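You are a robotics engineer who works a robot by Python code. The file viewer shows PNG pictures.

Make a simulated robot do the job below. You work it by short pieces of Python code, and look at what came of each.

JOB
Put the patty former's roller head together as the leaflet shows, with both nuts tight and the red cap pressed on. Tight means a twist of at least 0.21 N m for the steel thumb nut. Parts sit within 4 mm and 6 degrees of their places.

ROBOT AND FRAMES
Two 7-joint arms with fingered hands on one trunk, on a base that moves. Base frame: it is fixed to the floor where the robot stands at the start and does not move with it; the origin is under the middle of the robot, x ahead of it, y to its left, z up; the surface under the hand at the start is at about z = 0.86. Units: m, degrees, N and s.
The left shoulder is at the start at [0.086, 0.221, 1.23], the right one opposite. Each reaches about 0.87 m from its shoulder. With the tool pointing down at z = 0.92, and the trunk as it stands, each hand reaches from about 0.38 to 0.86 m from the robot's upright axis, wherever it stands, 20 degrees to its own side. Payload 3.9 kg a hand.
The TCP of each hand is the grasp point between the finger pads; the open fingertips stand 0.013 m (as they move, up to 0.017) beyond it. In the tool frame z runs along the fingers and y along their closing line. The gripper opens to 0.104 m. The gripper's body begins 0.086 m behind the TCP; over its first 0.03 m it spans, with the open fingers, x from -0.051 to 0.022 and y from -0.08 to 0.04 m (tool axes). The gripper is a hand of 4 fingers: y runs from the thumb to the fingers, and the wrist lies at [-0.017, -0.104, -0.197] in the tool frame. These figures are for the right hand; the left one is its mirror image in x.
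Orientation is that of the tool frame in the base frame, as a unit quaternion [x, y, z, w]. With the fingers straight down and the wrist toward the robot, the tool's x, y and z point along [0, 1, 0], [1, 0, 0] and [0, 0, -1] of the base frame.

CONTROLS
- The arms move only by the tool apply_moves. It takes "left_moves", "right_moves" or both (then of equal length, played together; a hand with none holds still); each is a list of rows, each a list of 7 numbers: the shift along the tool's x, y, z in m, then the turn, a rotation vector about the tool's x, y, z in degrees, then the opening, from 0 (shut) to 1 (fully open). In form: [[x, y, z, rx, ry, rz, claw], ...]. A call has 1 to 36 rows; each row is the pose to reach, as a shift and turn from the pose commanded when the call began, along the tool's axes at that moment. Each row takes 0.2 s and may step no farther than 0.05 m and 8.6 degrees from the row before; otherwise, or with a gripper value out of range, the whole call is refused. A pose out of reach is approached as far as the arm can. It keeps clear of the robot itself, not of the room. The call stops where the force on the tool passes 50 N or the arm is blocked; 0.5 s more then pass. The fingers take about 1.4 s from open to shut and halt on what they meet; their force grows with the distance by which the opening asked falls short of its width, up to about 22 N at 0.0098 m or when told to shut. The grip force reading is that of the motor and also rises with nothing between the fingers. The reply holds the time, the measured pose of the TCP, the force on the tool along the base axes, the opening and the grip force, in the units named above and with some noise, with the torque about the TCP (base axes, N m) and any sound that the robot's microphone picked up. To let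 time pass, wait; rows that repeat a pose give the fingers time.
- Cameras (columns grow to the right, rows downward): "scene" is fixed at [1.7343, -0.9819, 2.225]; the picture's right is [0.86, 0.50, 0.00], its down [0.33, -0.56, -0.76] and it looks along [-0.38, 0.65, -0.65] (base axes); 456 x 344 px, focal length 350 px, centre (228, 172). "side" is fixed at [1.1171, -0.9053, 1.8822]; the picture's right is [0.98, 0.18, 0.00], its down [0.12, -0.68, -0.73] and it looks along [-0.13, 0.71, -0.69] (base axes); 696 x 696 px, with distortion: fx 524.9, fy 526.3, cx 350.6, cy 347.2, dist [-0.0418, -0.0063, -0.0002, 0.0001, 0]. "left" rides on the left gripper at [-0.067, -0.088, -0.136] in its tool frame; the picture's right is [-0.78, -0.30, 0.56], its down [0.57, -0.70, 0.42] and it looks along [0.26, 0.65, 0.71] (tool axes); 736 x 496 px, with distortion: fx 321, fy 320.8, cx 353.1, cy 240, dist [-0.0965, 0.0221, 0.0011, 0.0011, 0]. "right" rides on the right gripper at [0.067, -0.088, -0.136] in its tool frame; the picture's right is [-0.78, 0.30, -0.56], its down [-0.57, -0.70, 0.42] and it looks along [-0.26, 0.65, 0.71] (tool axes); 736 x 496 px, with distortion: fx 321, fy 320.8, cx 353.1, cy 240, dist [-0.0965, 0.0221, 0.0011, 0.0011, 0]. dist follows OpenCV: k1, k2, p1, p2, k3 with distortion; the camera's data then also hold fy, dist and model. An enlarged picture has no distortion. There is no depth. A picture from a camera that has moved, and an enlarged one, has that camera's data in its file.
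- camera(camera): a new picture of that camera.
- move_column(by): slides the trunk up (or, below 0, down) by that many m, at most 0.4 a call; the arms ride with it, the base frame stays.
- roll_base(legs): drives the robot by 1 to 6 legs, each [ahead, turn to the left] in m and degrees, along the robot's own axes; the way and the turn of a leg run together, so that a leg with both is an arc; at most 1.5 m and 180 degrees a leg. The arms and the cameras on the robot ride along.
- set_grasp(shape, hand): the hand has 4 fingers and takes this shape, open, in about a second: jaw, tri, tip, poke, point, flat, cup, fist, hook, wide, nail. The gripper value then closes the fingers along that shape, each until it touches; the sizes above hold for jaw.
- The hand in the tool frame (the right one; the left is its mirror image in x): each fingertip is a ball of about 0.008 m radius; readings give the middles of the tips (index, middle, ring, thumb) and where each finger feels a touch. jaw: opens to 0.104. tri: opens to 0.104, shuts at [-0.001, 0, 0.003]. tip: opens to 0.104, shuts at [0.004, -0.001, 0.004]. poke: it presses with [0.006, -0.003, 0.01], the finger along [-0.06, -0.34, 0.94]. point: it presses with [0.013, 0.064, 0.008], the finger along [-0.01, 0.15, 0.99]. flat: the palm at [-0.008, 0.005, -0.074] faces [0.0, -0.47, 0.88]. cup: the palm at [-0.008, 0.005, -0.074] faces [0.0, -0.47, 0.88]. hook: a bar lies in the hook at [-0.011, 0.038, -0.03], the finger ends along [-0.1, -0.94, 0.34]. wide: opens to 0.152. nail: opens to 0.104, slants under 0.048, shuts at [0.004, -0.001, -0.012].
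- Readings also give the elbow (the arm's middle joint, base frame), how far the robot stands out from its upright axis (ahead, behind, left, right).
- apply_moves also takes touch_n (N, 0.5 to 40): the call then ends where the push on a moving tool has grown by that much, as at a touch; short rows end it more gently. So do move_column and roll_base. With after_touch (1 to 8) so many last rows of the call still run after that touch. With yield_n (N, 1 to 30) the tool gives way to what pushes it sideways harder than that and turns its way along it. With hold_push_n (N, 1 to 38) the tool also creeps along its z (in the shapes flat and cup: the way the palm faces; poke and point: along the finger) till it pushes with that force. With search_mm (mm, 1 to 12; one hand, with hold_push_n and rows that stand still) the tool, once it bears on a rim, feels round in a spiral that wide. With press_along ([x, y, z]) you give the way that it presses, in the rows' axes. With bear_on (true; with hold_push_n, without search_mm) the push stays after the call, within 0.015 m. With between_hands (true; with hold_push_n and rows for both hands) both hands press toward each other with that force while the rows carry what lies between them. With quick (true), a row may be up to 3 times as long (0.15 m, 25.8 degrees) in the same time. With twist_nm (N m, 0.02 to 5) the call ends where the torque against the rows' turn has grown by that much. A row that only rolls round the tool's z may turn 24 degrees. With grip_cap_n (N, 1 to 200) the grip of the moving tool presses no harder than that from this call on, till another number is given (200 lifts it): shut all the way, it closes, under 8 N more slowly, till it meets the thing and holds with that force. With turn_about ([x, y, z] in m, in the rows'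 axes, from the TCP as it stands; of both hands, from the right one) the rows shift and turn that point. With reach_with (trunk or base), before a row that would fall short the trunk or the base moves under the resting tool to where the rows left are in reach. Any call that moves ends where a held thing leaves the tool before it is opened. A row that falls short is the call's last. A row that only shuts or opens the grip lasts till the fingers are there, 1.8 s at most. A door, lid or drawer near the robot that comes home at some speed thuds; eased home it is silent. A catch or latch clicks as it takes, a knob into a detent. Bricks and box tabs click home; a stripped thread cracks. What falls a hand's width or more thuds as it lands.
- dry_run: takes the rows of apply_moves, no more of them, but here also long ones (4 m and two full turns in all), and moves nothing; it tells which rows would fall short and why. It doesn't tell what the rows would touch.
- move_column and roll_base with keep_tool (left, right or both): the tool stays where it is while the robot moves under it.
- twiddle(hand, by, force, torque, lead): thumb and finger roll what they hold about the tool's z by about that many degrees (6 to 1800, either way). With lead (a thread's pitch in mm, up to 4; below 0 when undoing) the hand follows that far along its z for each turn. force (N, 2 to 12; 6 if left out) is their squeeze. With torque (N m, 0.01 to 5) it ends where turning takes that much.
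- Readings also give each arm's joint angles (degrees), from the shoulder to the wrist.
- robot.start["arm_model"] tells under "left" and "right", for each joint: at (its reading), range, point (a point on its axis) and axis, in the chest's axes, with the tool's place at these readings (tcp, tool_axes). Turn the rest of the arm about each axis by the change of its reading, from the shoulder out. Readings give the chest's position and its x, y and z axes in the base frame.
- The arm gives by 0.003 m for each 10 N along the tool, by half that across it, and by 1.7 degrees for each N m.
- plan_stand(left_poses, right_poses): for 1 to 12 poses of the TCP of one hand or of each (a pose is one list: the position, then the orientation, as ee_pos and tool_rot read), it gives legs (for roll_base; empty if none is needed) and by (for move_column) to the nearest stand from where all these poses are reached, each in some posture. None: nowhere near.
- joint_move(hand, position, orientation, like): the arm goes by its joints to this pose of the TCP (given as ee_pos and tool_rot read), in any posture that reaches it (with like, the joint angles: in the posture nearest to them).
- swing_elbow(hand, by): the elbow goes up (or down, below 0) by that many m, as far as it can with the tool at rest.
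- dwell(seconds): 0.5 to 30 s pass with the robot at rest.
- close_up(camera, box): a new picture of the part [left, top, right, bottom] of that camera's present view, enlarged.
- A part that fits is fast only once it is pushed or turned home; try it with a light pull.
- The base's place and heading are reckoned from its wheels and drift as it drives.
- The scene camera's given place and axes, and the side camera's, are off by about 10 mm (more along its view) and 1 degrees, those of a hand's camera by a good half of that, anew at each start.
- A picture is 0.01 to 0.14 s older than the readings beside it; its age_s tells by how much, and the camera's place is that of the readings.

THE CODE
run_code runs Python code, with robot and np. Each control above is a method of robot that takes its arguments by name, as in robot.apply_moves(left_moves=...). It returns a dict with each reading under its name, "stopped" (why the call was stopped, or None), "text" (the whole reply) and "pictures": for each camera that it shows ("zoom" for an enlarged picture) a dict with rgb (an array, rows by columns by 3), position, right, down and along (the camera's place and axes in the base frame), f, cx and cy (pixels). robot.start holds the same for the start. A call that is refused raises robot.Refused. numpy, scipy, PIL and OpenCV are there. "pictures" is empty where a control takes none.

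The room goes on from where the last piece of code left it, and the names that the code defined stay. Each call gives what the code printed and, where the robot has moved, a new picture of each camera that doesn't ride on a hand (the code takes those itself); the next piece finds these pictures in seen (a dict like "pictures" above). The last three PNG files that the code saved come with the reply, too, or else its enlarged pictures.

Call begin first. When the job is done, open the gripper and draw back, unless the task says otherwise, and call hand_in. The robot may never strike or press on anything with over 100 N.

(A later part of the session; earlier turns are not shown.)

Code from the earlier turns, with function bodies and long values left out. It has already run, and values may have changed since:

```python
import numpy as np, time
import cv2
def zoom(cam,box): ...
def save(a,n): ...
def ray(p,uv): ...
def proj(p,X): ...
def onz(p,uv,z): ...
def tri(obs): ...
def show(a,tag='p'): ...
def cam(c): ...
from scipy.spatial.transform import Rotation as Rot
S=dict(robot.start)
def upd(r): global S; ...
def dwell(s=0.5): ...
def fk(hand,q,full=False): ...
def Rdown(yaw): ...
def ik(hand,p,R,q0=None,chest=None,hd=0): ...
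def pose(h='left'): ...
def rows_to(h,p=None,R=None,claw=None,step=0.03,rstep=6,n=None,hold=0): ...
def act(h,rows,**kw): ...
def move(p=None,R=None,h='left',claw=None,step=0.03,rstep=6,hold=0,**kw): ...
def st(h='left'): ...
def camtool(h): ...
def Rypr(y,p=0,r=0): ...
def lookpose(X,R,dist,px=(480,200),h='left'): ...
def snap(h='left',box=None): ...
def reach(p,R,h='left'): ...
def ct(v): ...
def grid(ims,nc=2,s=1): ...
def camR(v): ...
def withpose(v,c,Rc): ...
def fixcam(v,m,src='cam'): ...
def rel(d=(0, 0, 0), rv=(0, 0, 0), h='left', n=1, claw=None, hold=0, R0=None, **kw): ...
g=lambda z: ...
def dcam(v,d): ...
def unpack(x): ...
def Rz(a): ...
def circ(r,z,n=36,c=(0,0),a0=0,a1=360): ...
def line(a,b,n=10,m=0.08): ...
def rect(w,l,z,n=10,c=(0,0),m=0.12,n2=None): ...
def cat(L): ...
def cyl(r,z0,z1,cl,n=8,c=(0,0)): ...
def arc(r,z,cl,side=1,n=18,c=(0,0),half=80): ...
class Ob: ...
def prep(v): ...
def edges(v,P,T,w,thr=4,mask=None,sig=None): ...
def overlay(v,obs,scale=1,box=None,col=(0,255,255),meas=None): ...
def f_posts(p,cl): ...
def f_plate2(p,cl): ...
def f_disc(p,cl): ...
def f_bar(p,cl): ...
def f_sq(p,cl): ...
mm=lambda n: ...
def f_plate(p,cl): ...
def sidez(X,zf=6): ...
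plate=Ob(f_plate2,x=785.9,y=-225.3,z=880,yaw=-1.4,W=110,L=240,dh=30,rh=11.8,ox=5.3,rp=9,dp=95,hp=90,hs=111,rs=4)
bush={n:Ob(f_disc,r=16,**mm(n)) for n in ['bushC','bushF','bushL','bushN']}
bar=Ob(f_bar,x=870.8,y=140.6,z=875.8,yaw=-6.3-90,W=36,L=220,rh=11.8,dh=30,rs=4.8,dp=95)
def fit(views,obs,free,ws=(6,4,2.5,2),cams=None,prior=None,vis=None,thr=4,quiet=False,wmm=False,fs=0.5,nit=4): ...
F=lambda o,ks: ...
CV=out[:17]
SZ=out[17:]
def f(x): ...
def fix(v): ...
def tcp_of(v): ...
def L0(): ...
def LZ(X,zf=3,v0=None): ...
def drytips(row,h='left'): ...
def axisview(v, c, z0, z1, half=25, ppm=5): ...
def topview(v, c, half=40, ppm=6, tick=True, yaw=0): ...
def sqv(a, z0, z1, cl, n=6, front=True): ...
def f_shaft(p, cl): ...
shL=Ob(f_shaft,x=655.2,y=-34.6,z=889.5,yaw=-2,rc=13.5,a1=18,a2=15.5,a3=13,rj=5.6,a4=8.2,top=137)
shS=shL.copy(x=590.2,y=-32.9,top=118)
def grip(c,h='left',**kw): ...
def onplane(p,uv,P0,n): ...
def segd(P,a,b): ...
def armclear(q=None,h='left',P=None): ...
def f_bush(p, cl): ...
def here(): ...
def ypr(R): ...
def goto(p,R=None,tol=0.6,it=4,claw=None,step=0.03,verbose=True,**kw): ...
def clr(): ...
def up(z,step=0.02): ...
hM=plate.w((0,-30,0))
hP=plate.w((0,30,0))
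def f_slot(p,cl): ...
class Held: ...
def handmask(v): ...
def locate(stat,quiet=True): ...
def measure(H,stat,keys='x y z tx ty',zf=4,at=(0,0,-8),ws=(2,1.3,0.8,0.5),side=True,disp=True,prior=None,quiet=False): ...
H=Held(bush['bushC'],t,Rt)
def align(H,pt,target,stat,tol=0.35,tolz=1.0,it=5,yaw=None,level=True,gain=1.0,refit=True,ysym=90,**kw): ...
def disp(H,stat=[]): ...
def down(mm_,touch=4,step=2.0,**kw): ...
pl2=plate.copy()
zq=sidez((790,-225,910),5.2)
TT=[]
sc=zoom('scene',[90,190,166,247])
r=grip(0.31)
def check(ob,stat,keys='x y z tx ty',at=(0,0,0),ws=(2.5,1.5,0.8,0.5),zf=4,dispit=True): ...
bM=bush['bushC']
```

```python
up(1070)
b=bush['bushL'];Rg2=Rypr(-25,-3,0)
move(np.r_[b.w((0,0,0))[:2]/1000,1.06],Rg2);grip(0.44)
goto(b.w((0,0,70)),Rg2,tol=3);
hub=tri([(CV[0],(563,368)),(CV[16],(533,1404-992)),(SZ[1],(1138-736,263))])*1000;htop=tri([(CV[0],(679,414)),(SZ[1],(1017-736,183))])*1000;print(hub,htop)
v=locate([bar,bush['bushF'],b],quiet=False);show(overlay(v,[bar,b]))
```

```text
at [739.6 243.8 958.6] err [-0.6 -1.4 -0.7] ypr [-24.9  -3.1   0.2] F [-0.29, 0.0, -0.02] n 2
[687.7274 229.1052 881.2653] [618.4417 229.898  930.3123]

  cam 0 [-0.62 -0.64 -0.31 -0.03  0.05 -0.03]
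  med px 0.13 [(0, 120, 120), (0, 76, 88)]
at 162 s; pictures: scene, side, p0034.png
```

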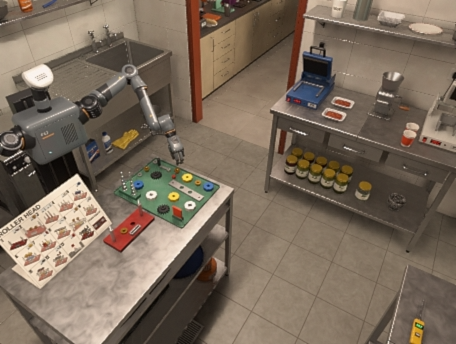

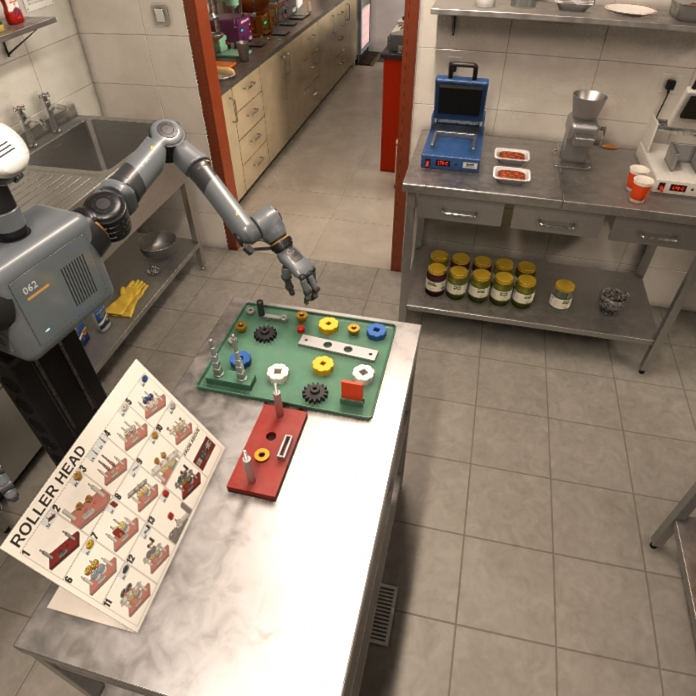

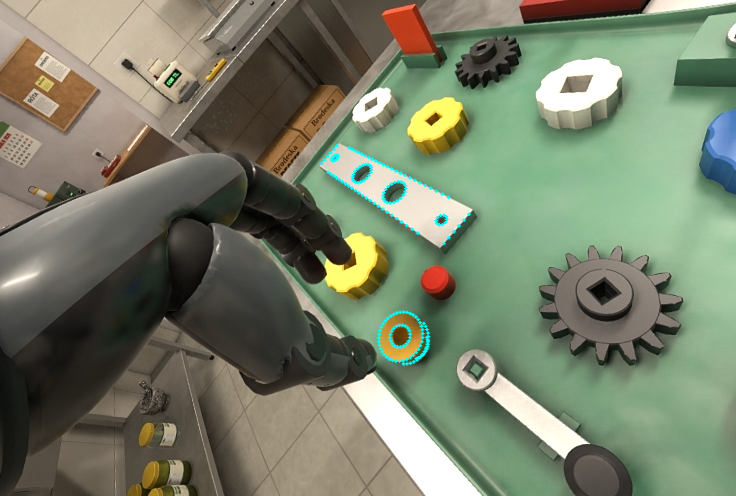

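```python
def approach(P,R,off,stat,tol=0.6,it=4,step=12,touch=None):
    # bring tool point off (mm, tool axes) to world point P, judged by the hand camera
    for k in range(it+1):
        v=locate(stat);t,Rt=tcp_of(v);e=np.array(P)-R@np.array(off,float)-t;rv=np.degrees(Rot.from_matrix(R@Rt.T).as_rotvec())
        if (np.linalg.norm(e)<tol and np.linalg.norm(rv)<0.6) or k==it: break
        if np.linalg.norm(rv)<0.3: rv*=0
        n=int(max(1,np.ceil(np.linalg.norm(e)/step),np.ceil(np.linalg.norm(rv)/5)))
        r=rel(e/1000,rv,n=n,R0=Rt,**({'touch_n':touch} if touch else {}));dwell()
        if r['stopped']: t,Rt=tcp_of(locate(stat));e=np.array(P)-R@np.array(off,float)-t;break
    print('approach err',e.round(2),ypr(Rt).round(1),'F',S.get('left_mean force'),'n',k);return t,Rt
approach(b.w((0,0,12)),Rg2,(1.5,0.3,3.6),[bar,b],tol=1.2,it=2)
t,Rt=approach(b.w((0,0,-3.7)),Rg2,(1.5,0.3,3.6),[bar,b],tol=0.7,touch=4)
H=Held(b,t,Rt)
grip(0.0,grip_cap_n=8);dwell();print(S['left_gripper_width'],S['left_grasp_force'],S['left_touch'])
rel((0,0,0.02),n=3);up(1060)
Rp=Rypr(-1.6,-3,0)
move(np.r_[hP[:2]/1000+[0,-0.004],1.06],Rp);clr()
move(np.r_[hP[:2]/1000+[0,-0.004],0.99],Rp,step=0.02);dwell();clr();st()
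measure(H,[plate,bM]);print(H.d,H.ob.w((0,0,-22))-hP)
```

```text
approach err [-0.17 -0.58  0.53] [-24.9  -3.2   0.1] F [-0.39, 0.31, -0.32] n 1
approach err [-0.09 -0.12  0.45] [-24.9  -3.2   0.1] F [-0.31, -0.06, 0.03] n 2
0.0258 6.7 [[-0.0048, 0.0148, 0.0026], [0.0101, 0.0158, 0.0044], None, [0.0009, -0.0145, 0.0032]]
leaflet 0.193 0.193 0.165 shafts 0.228 0.255 0.256 elbow [0.58 0.16 1.29]
leaflet 0.157 0.157 0.133 shafts 0.173 0.206 0.206 elbow [0.59 0.15 1.26]
left p [ 0.7888 -0.2021  0.99  ] ypr [-1.78 -2.84 -0.2 ] F [-0.8, 0.3, -0.5] T [-0.01, 0.02, 0.02] w 0.0244 g 7.4 q [88.9, 41.9, -93.7, 102.4, 49.6, -71.9, 101.0]
x=790.54(0.05) y=-200.16(0.05) z=988.69(0.08) tx=-2.03(0.20) ty=-0.70(0.23)
  med px 0.39 [(0, 40, 88), (1, 55, 88)]
[2.6257 1.578  0.3571] [ 3.897  -5.3906 84.2937]
at 177 s; pictures: scene, side, p0035.png
```

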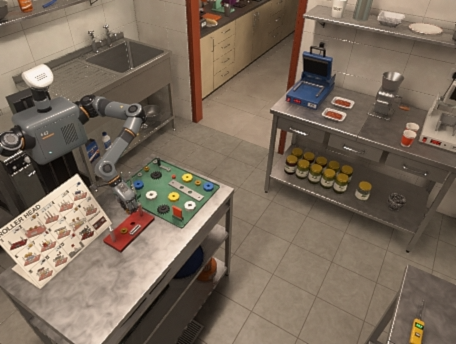

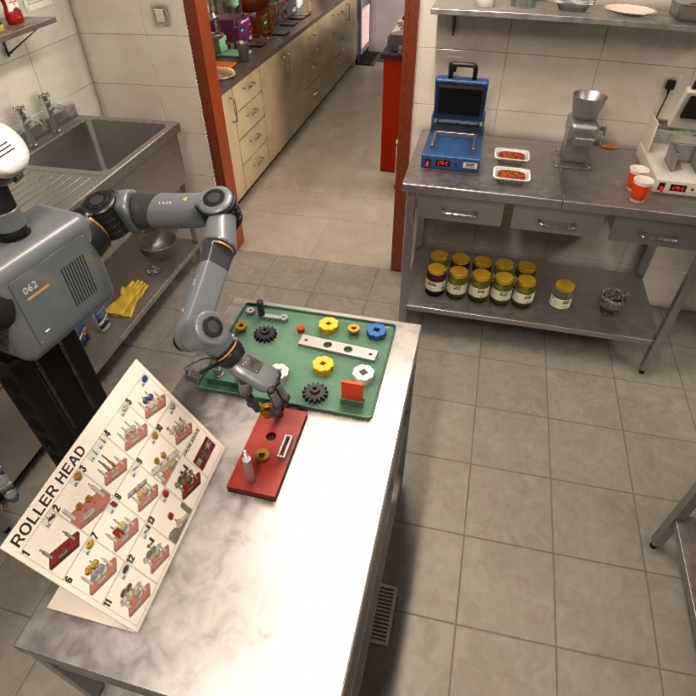

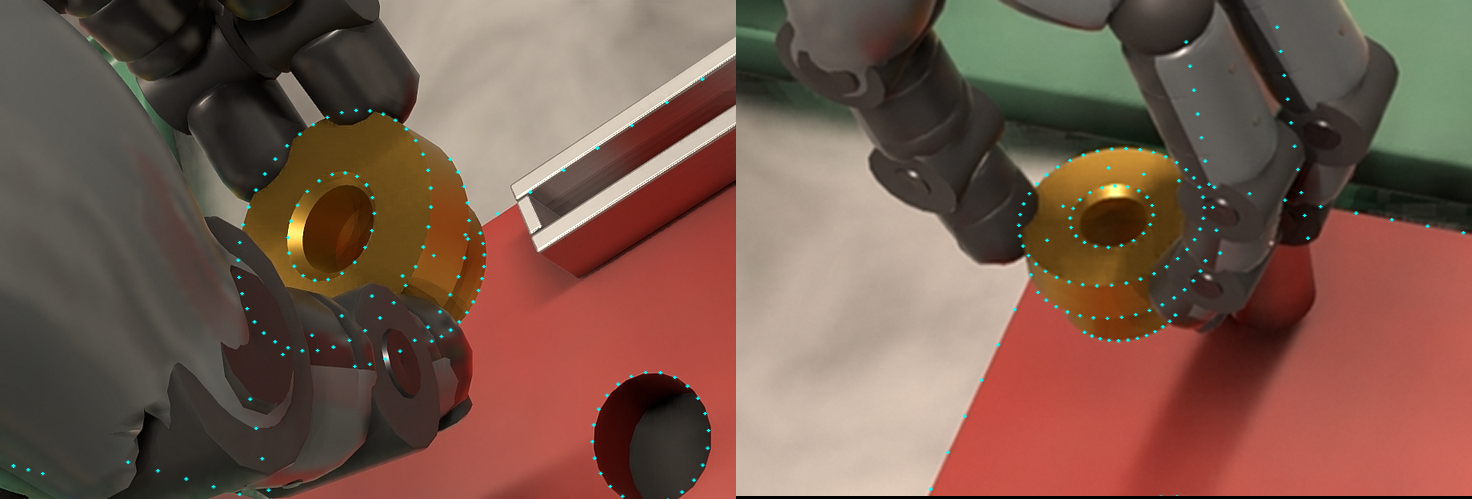

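```python
def align(H,pt,target,stat,tol=0.35,tolz=1.0,it=5,yaw=None,level=True,gain=1.0,refit=True,ysym=90,touch=None,tiltol=0.8,yawtol=0.5,**kw):
    target=np.array(target,float)
    for k in range(it+1):
        if refit: t,Rt=measure(H,stat,disp=False,quiet=True,**kw)
        else: t,Rt=tcp_of(locate(stat));H.put(t,Rt)
        ob=H.ob;q=ob.w(pt);e=target-q
        rv=np.array([-ob.p['tx'],-ob.p['ty'],0.]) if level else np.zeros(3)
        if yaw is not None: rv[2]=(yaw-ob.p['yaw']+ysym/2)%ysym-ysym/2
        print(f'  {k} err',e.round(2),'rot',rv.round(2),'F',S.get('left_mean force'))
        if np.linalg.norm(rv[:2])<tiltol: rv[:2]=0
        if abs(rv[2])<yawtol: rv[2]=0
        if (np.linalg.norm(e[:2])<tol and abs(e[2])<tolz and not rv.any()) or k==it: break
        if abs(e[2])<tolz: e[2]=0
        d=gain*e+(q-t)-Rot.from_rotvec(np.radians(rv)).apply(q-t)
        n=int(max(1,np.ceil(np.linalg.norm(d)/(5 if touch else 10)),np.ceil(np.linalg.norm(rv)/4)))
        r=rel(d/1000,rv,n=n,R0=Rt,**({'touch_n':touch} if touch and np.linalg.norm(d)>3 else {}));dwell()
        if r['stopped']: return None
    return e
ST=[plate,bM]
e=align(H,(0,0,-22),hP+[0,-2,45],ST,tol=2,tolz=3,it=1,touch=3);clr()
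if e is not None: e=align(H,(0,0,-22),hP+[0,-1,15],ST,tol=2,tolz=3,it=1,touch=3);clr()
if e is not None: e=align(H,(0,0,-22),hP+[0,0,2.5],ST,touch=3);clr()
disp(H,[plate]);st()
```

```text
0 err [ -3.75   3.48 -39.46] rot [2.12 0.66 0.  ] F [-0.12, 0.0, -1.19]
  1 err [-0.77 -0.46 -0.82] rot [0.17 0.33 0.  ] F [0.28, 0.15, -1.11]
leaflet 0.139 0.139 0.113 shafts 0.145 0.185 0.186 elbow [0.59 0.14 1.24]
  0 err [ -0.78   0.52 -30.82] rot [0.18 0.37 0.  ] F [0.28, 0.15, -1.11]
  1 err [-0.5  -2.15  0.42] rot [-2.94  0.72  0.  ] F [0.16, -0.08, -1.03]
leaflet 0.125 0.125 0.097 shafts 0.12 0.168 0.168 elbow [0.59 0.14 1.22]
  0 err [ -0.49  -1.21 -12.04] rot [-2.99  0.68  0.  ] F [0.16, -0.08, -1.03]
  1 err [ 0.85  0.23 -1.  ] rot [ 0.13 -0.28  0.  ] F [0.31, -0.16, -0.67]
  2 err [-0.31 -0.14 -1.46] rot [ 0.05 -0.31  0.  ] F [0.2, -0.2, -1.01]
  3 err [ 0.39  0.33 -0.08] rot [ 0.1  -1.38  0.  ] F [0.02, -0.09, -1.14]
  4 err [-0.25  0.18 -0.29] rot [0.28 0.27 0.  ] F [-0.11, 0.36, -0.57]
leaflet 0.121 0.121 0.089 shafts 0.104 0.152 0.152 elbow [0.59 0.15 1.22]
left p [ 0.7855 -0.1985  0.9067] ypr [-1.67 -3.02 -1.17] F [0.2, -0.2, -1.2] T [0.03, 0.0, -0.02] w 0.0246 g 7.7 q [81.1, 38.5, -98.1, 98.4, 39.8, -67.1, 106.4]
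at 187 s; pictures: scene, side, p0036.png
```

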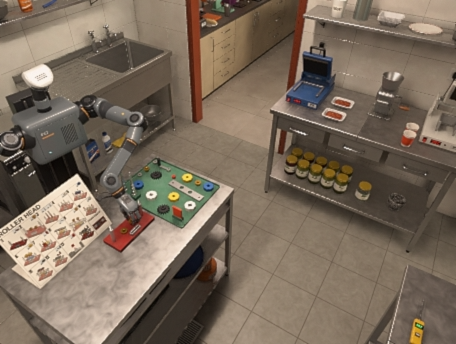

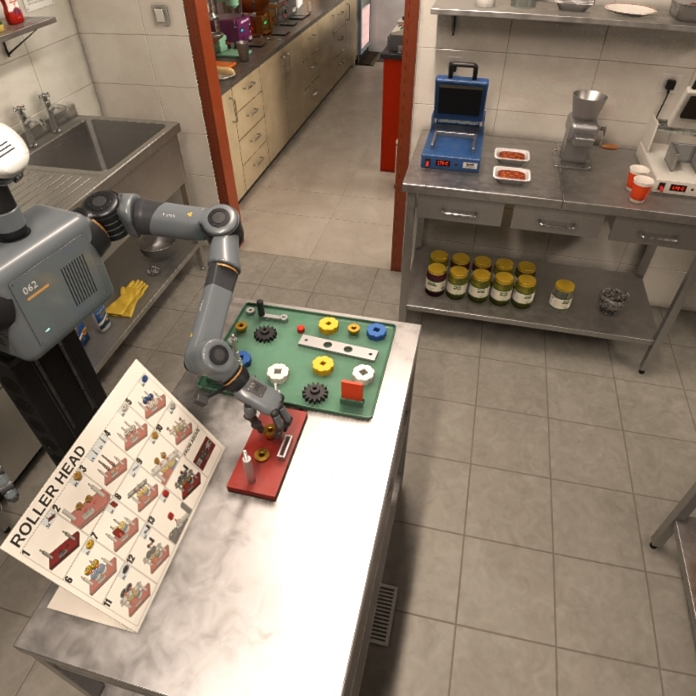

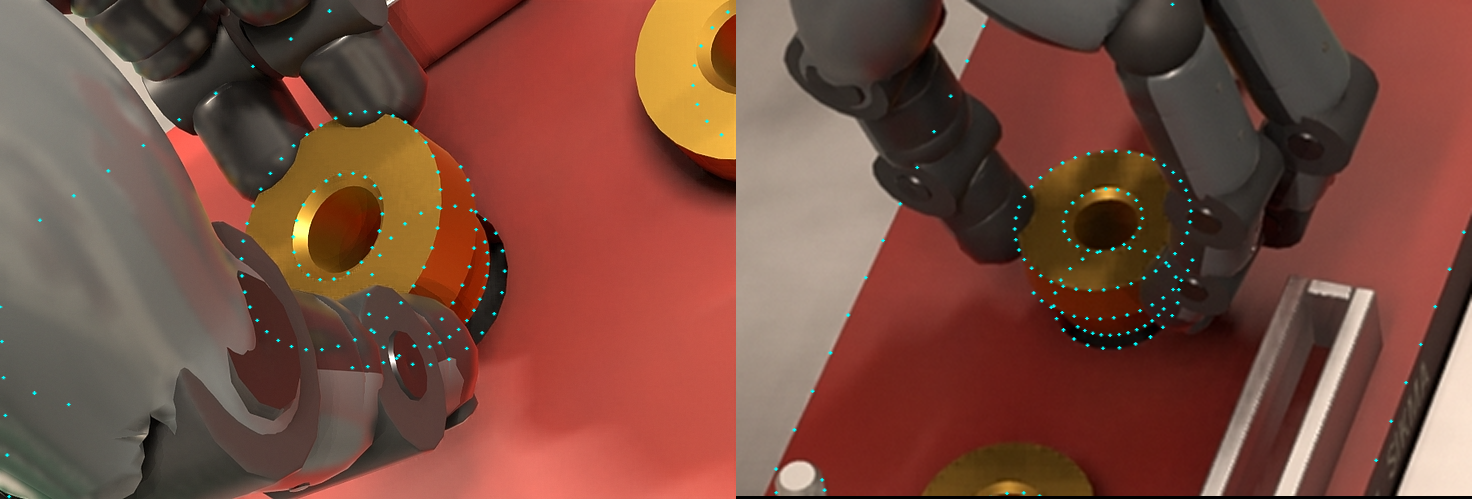

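```python
r=down(10,3.5,1.5)
measure(H,ST,quiet=True,disp=False);e=H.ob.w((0,0,-22))-hP;print(e,H.ob.p['tx'],H.ob.p['ty'],S['left_mean force'],S['left_torque'])
if e[2]<-2:
    grip(0.31);dwell();st()
    rel((0,-0.002,0.035),n=5);dwell()
    bP=bush['bushL'];bP.p.update(x=hP[0],y=hP[1],z=hP[2]+9,tx=0,ty=0,stem=0)
    check(bP,ST);print(bP.w((0,0,0))-hP)
```

```text
[ 0.1722  0.3221 -7.4049] 0.44534556384998747 -0.20302610426843304 [-0.29, 0.16, -1.0] [0.02, 0.01, 0.03]
left p [ 0.7858 -0.1985  0.8982] ypr [-1.67 -3.02 -1.17] F [1.0, 0.7, 0.0] T [-0.03, -0.01, 0.01] w 0.0318 g 0.1 q [80.1, 37.9, -98.4, 97.4, 38.7, -66.6, 106.8]
x=787.20(0.04) y=-194.98(0.04) z=891.06(0.07) tx=-0.26(0.26) ty=0.25(0.21)
  med px 0.34 [(0, 51, 76), (1, 65, 76)]
[0.2828 0.5584 8.6553]
at 193 s; pictures: scene, side, p0037.png
```

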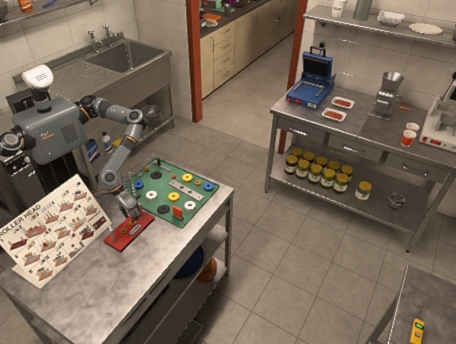

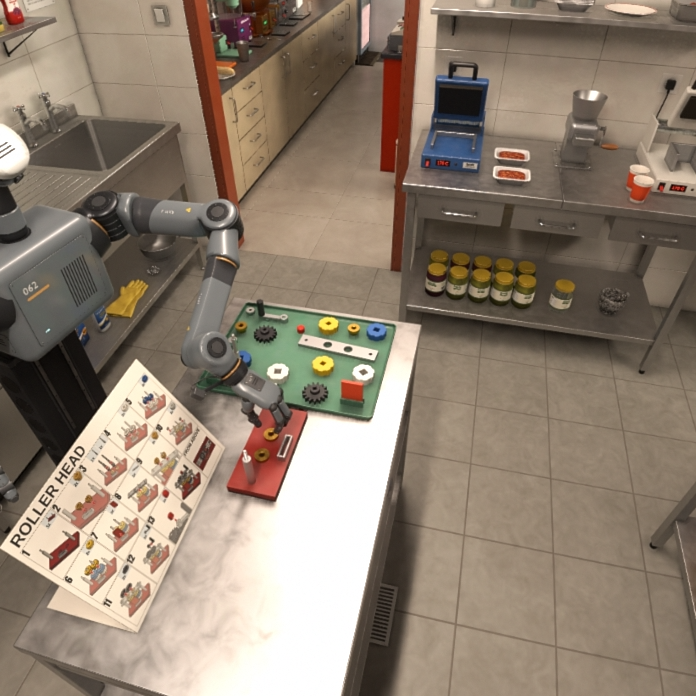

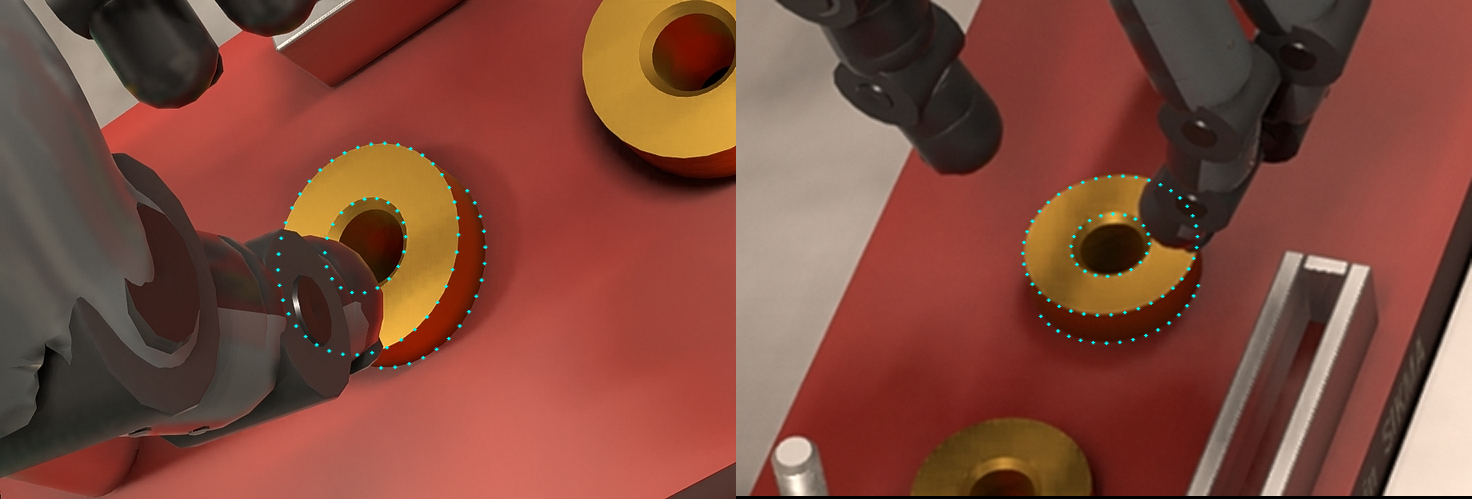

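```python
up(1100)
Rs=Rypr(-91.7,0,0)
p=np.r_[shS.w((0,0,0))[:2]/1000,1.10];print(reach(p,Rs))
move(np.array([0.70,-0.06,1.11]),Rdown(-50))
print(reach(p,Rs)); print(reach(p-[0,0,0.15],Rs))
```

```text
(True, 'every row is in reach\nleft fingertips at the last pose, as now bent (base frame): [[0.583, -0.057, 1.099], [0.603, -0.057, 1.099], [0.623, -0.027, 1.157], [0.593, -0.008, 1.1]]')
(True, 'every row is in reach\nleft fingertips at the last pose, as now bent (base frame): [[0.58, -0.055, 1.096], [0.6, -0.055, 1.096], [0.62, -0.026, 1.154], [0.59, -0.007, 1.098]]')
(True, 'every row is in reach\nleft fingertips at the last pose, as now bent (base frame): [[0.58, -0.055, 0.946], [0.6, -0.054, 0.946], [0.619, -0.025, 1.004], [0.59, -0.006, 0.948]]')
at 198 s; pictures: scene, side
```

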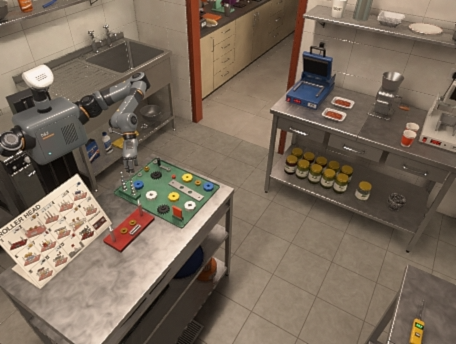

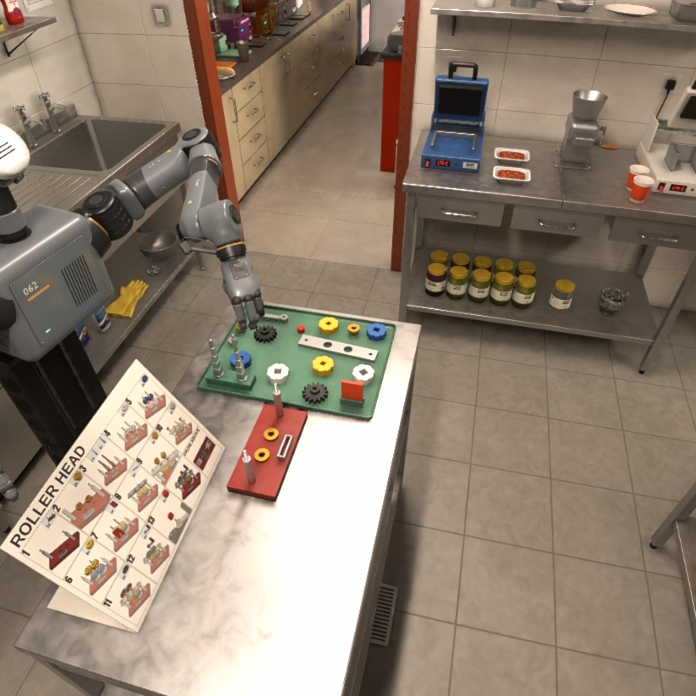

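```python
move(p,Rs);grip(0.36);dwell()
SS=[shL,shS,plate]
approach(shS.w((0,0,140)),Rs,(1.5,-0.3,3.6),SS,tol=1.5,it=2,step=20)
approach(shS.w((0,0,100)),Rs,(1.5,-0.3,3.6),SS,tol=1.5,it=2,touch=2);st()
v=locate(SS);show(grid([overlay(v,SS),sidez(shS.w((20,0,140)),5)['rgb']],2))
```

```text
approach err [-0.03 -0.14 -0.1 ] [-91.5  -0.4  -0.1] F [0.12, 0.13, -0.2] n 2
approach err [-0.05  0.46 -0.3 ] [-91.6   0.4  -0. ] F [-0.14, 0.04, 0.02] n 2
left p [ 0.5882 -0.0345  0.9933] ypr [-91.6    0.34  -0.12] F [1.0, 0.7, -0.3] T [0.0, 0.0, -0.02] w 0.0364 g 0.1 q [77.1, 94.6, -82.3, 143.1, 106.6, -39.1, -24.6]
at 207 s; pictures: scene, side, p0038.png
```

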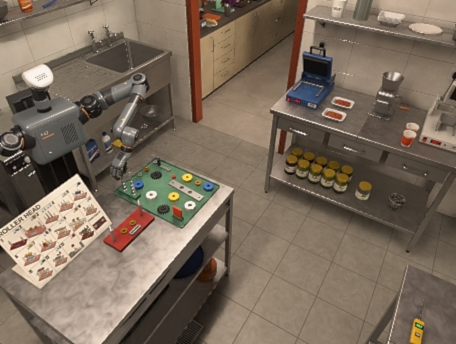

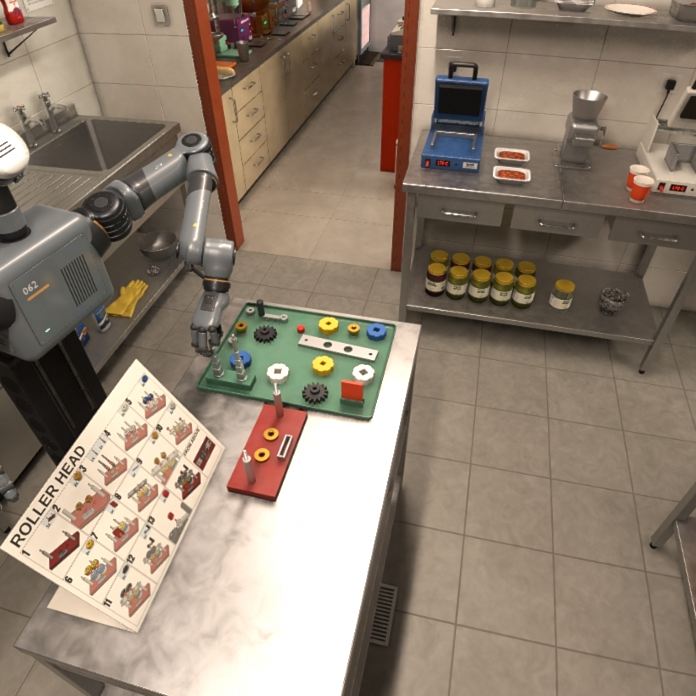

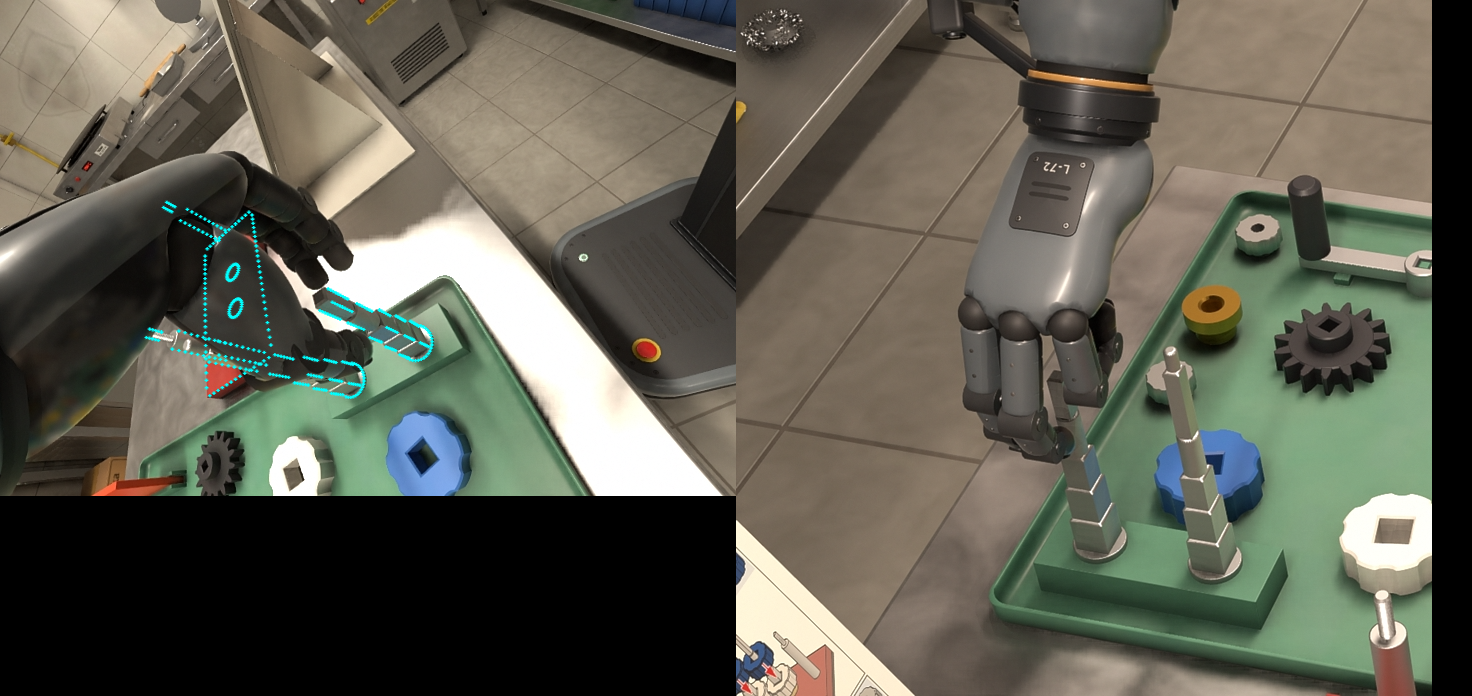

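```python
approach(shS.w((0,0,58)),Rs,(1.5,-0.3,3.6),SS,tol=1.0,it=2,touch=2,step=6)
r=down(36,1.8,2);t,Rt=tcp_of(locate([shS,shL]));print('shaft top in tool',Rt.T@(shS.w((0,0,118.5))-t),S['left_mean force'],S['left_torque'],S.get('left_touch'));st()
v=locate(SS);show(grid([overlay(v,[shS]),sidez(shS.w((20,0,100)),5)['rgb']],2))
```

```text
approach err [0.39 0.15 0.26] [-91.5   0.1   0.3] F [-0.14, -0.22, -0.2] n 2
STOPPED: stopped in row 17 (left hand): the force on the tool changed by as much as was asked; the commanded pose now lies on the row's line, as far along as the tool got
shaft top in tool [  3.1179  -1.626  -86.7961] [-0.14, -0.14, 0.02] [0.04, -0.02, 0.03] [[-0.005, 0.0144, 0.0039], [0.0105, 0.0153, 0.003], None, [0.0006, -0.0153, 0.0033]]
left p [ 0.5862 -0.0341  0.921 ] ypr [-91.6    0.12   0.34] F [0.7, 0.4, 0.3] T [0.04, -0.02, 0.03] w 0.0364 g 0.1 q [70.2, 88.4, -90.5, 140.0, 91.1, -30.9, -21.7]
at 215 s; pictures: scene, side, p0039.png
```

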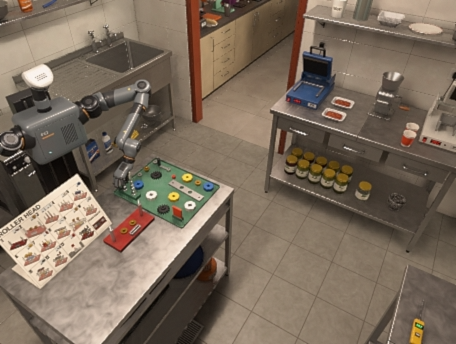

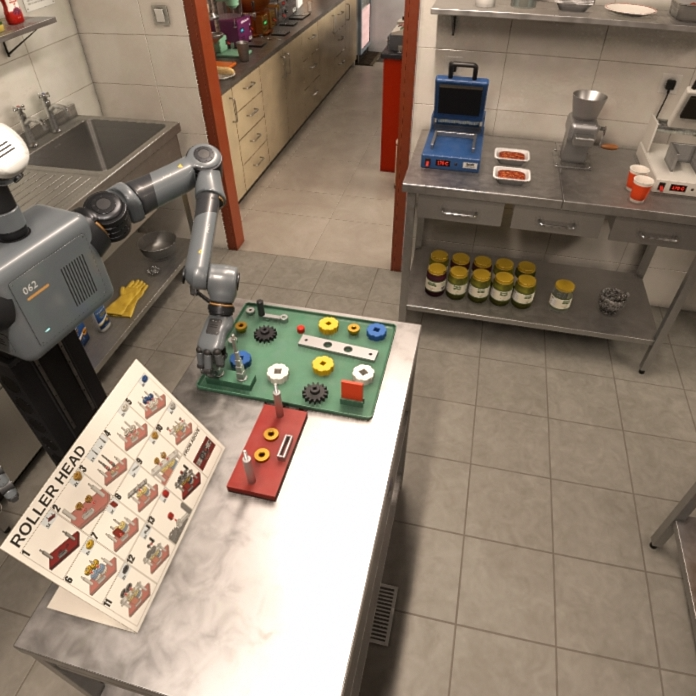

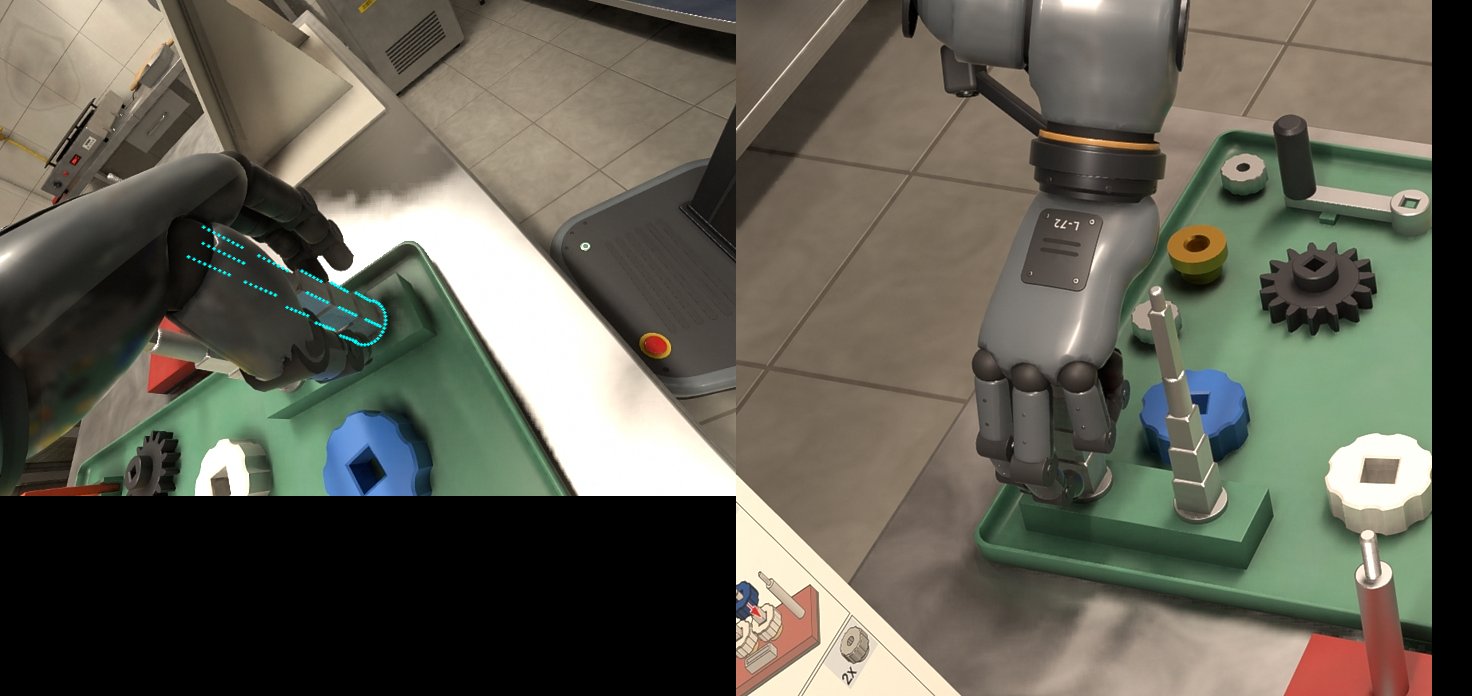

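```python
def upd(r):
    if 'left_ee_pos' in r:
        for k in ['left_touch','right_touch','left_mean force','right_mean force']: S.pop(k,None)
    for k,v in r.items():
        if k!='pictures': S[k]=v
    return r
rel((0,0,0.01),n=2);dwell()
t,Rt=approach(shS.w((0,0,60)),Rs,(1.5,-0.3,3.6),SS,tol=0.5,it=4,step=8)
H=Held(shS,t,Rt)
grip(0.0,grip_cap_n=10);dwell();print(S['left_gripper_width'],S['left_grasp_force'],S.get('left_touch'),S['left_fingertips'],S['left_mean force'])
for k in range(3):
    r=rel((0,0,0.006),n=2);dwell();print(S['left_mean force'],S['left_gripper_width'])
shS.p['lo']=0
v=locate([shL]);t,Rt=tcp_of(v);H.put(t,Rt);show(grid([overlay(LZ(shS.w((0,0,20)),3,v),[shS]),overlay(sidez(shS.w((20,0,50)),6),[shS])],2))
```

```text
approach err [ 0.11 -0.27  0.29] [-91.6   0.1   0.3] F [0.19, 0.03, -0.22] n 2
0.0064 9.5 [[-0.0049, 0.0065, 0.0043], [0.0077, 0.0059, 0.0042], None, [0.0002, -0.0072, 0.0027]] [[-0.008, 0.0111, 0.0037], [0.0105, 0.0114, 0.0037], [0.0303, -0.0067, -0.0622], [0.0002, -0.0126, 0.0033]] [-0.32, 0.13, 0.63]
[0.02, 0.2, -2.02] 0.0064
[-0.29, -0.27, -2.07] 0.0065
[0.24, 0.05, -1.54] 0.0065
at 225 s; pictures: scene, side, p0040.png
```

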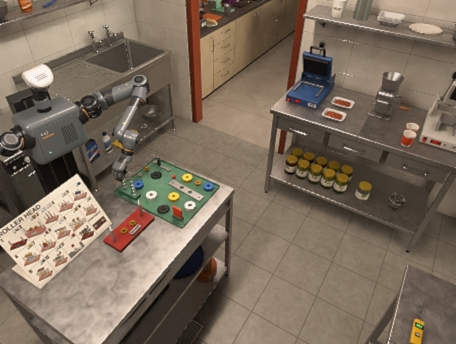

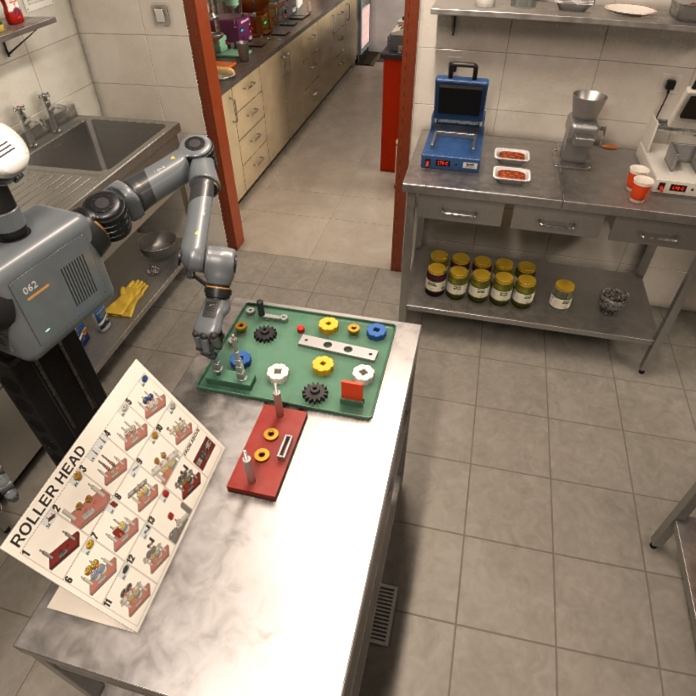

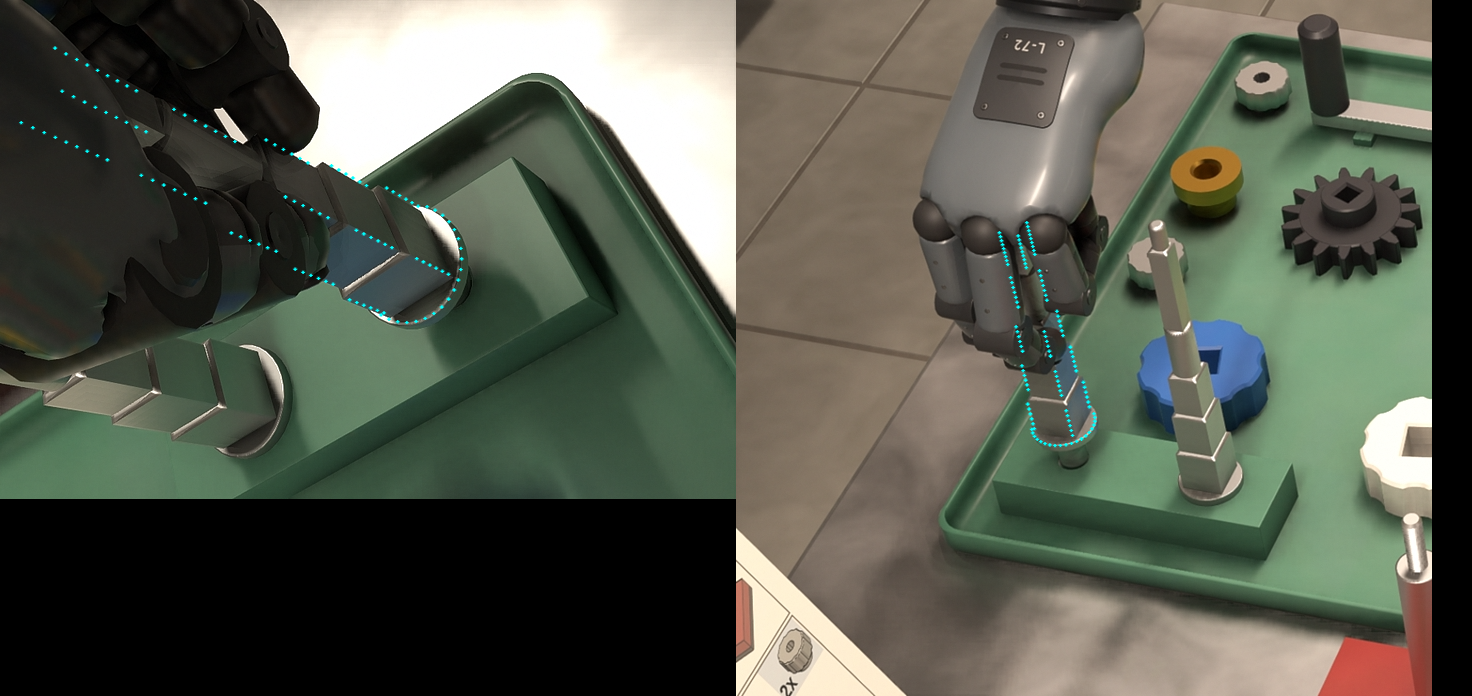

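```python
rel((0,0,0.012),n=3);up(1145,0.02)
Rg=Rypr(-1.6,0,0)
p=np.r_[bM.w((0,0,0))[:2]/1000,1.145];print(reach(p,Rg))
move(p,Rg,step=0.02,rstep=5);st()
move(p-[0,0,0.13],Rg,step=0.02);dwell();clr()
def f_shaftH(p,cl):
    L=f_shaft(p,cl)[:4]
    L+=[arc(p['rc'],-p['tc'],cl,1,14,half=60),cyl(p['rj'],70,90,cl,7),sqv(p['a4'],95,116,cl,6)]
    return L
shS.fn=f_shaftH;shS.p.update(tc=3)
ST=[plate,bM,bP]
measure(H,ST,keys='x y z tx ty yaw',at=(0,0,10),zf=3);print(H.d)
show(axisview(H.vs[1],shS.w((0,0,0)),shS.p['z']-45,shS.p['z']+45,25,7))
```

```text
(True, 'every row is in reach\nleft fingertips at the last pose, as now bent (base frame): [[0.797, -0.26, 1.14], [0.797, -0.241, 1.14], [0.782, -0.222, 1.208], [0.773, -0.252, 1.141]]')
left p [ 0.7877 -0.2523  1.1448] ypr [-1.78  0.25  0.24] F [0.7, 1.1, -1.4] T [0.0, 0.04, -0.02] w 0.0066 g 9.7 q [107.2, 37.6, -88.0, 91.8, 74.2, -78.2, 89.1]
leaflet 0.165 0.166 0.15 shafts 0.216 0.265 0.265 elbow [0.59 0.09 1.29]
x=782.93(0.04) y=-253.54(0.04) z=947.74(0.10) tx=-0.04(0.04) ty=0.56(0.04) yaw=92.03(0.19)
  med px 0.22 [(0, 74, 120), (1, 88, 120)]
[ 2.062  -0.3248 63.8615]
at 235 s; pictures: scene, side, p0041.png, p0042.png
```

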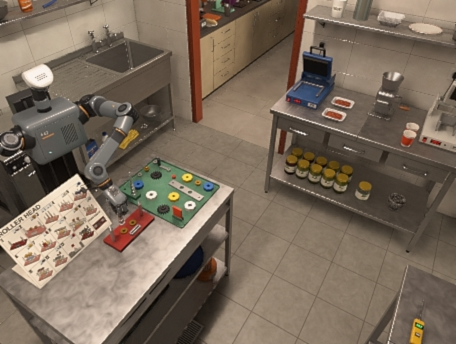

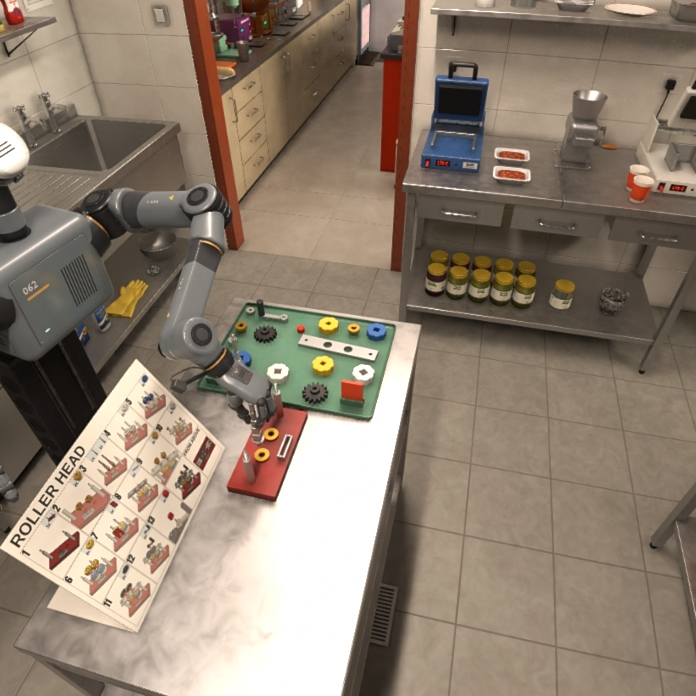

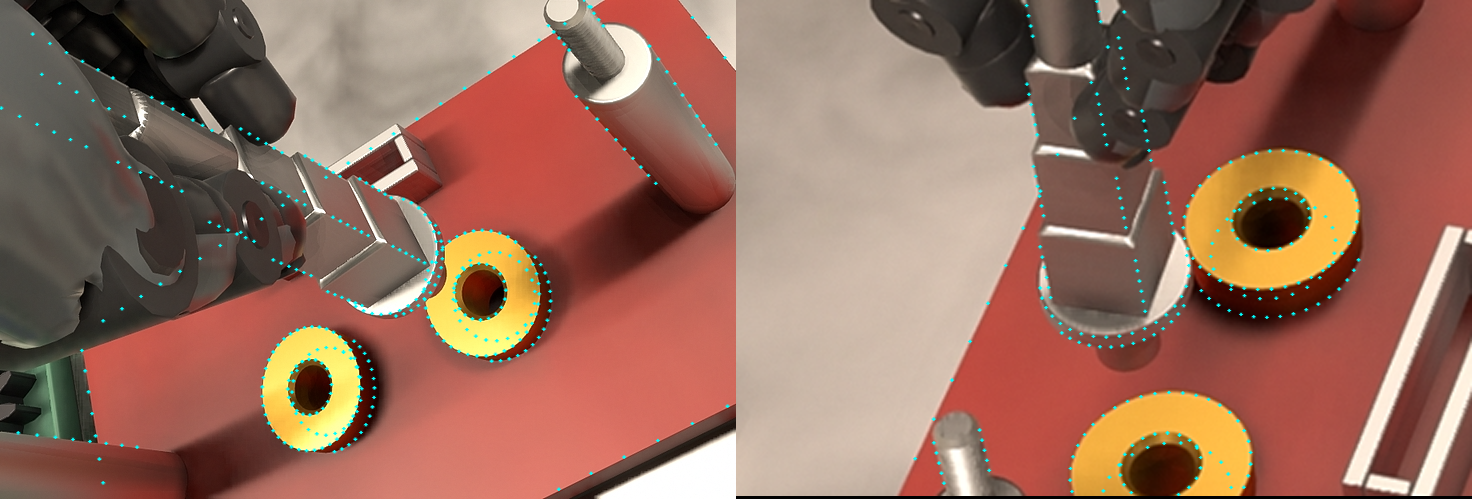

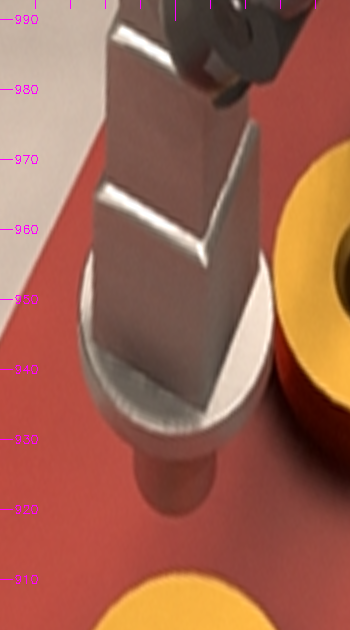

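```python
PY=plate.p['yaw'];kwS=dict(keys='x y z tx ty yaw',at=(0,0,10),zf=3)
tM=bM.w((0,0,0))
e=align(H,(0,0,-23),tM+[0,0,12],ST,tol=2,tolz=3,it=1,yaw=PY,tiltol=0.4,touch=3,**kwS)
e=align(H,(0,0,-23),tM+[0,0,2.5],ST,yaw=PY,tiltol=0.5,touch=3,**kwS);clr();disp(H)
```

```text
0 err [  2.3   -1.4  -21.48] rot [ 0.03 -0.56 -3.63] F [0.34, 0.0, -1.85]
  1 err [-0.38  0.37 -1.64] rot [-0.02 -0.08  0.02] F [-0.11, -0.07, -1.99]
  0 err [ -0.4    0.39 -11.12] rot [-0.01 -0.07  0.07] F [-0.11, -0.07, -1.99]
  1 err [ 1.51  1.72 -0.8 ] rot [ 0.82 -0.89  0.87] F [0.13, 0.14, -1.78]
  2 err [-0.38  0.11 -0.74] rot [0.24 0.12 0.1 ] F [0.06, -0.08, -2.01]
  3 err [-0.41 -0.13 -0.89] rot [0.21 0.11 0.05] F [-0.03, -0.18, -2.03]
  4 err [ 0.64 -0.25  0.03] rot [0.18 0.08 0.07] F [0.02, 0.15, -2.13]
  5 err [-0.53 -0.5   0.2 ] rot [0.2  0.1  0.03] F [0.04, -0.27, -2.09]
leaflet 0.146 0.147 0.128 shafts 0.191 0.243 0.243 elbow [0.59 0.09 1.28]
at 243 s; pictures: scene, side, p0043.png
```

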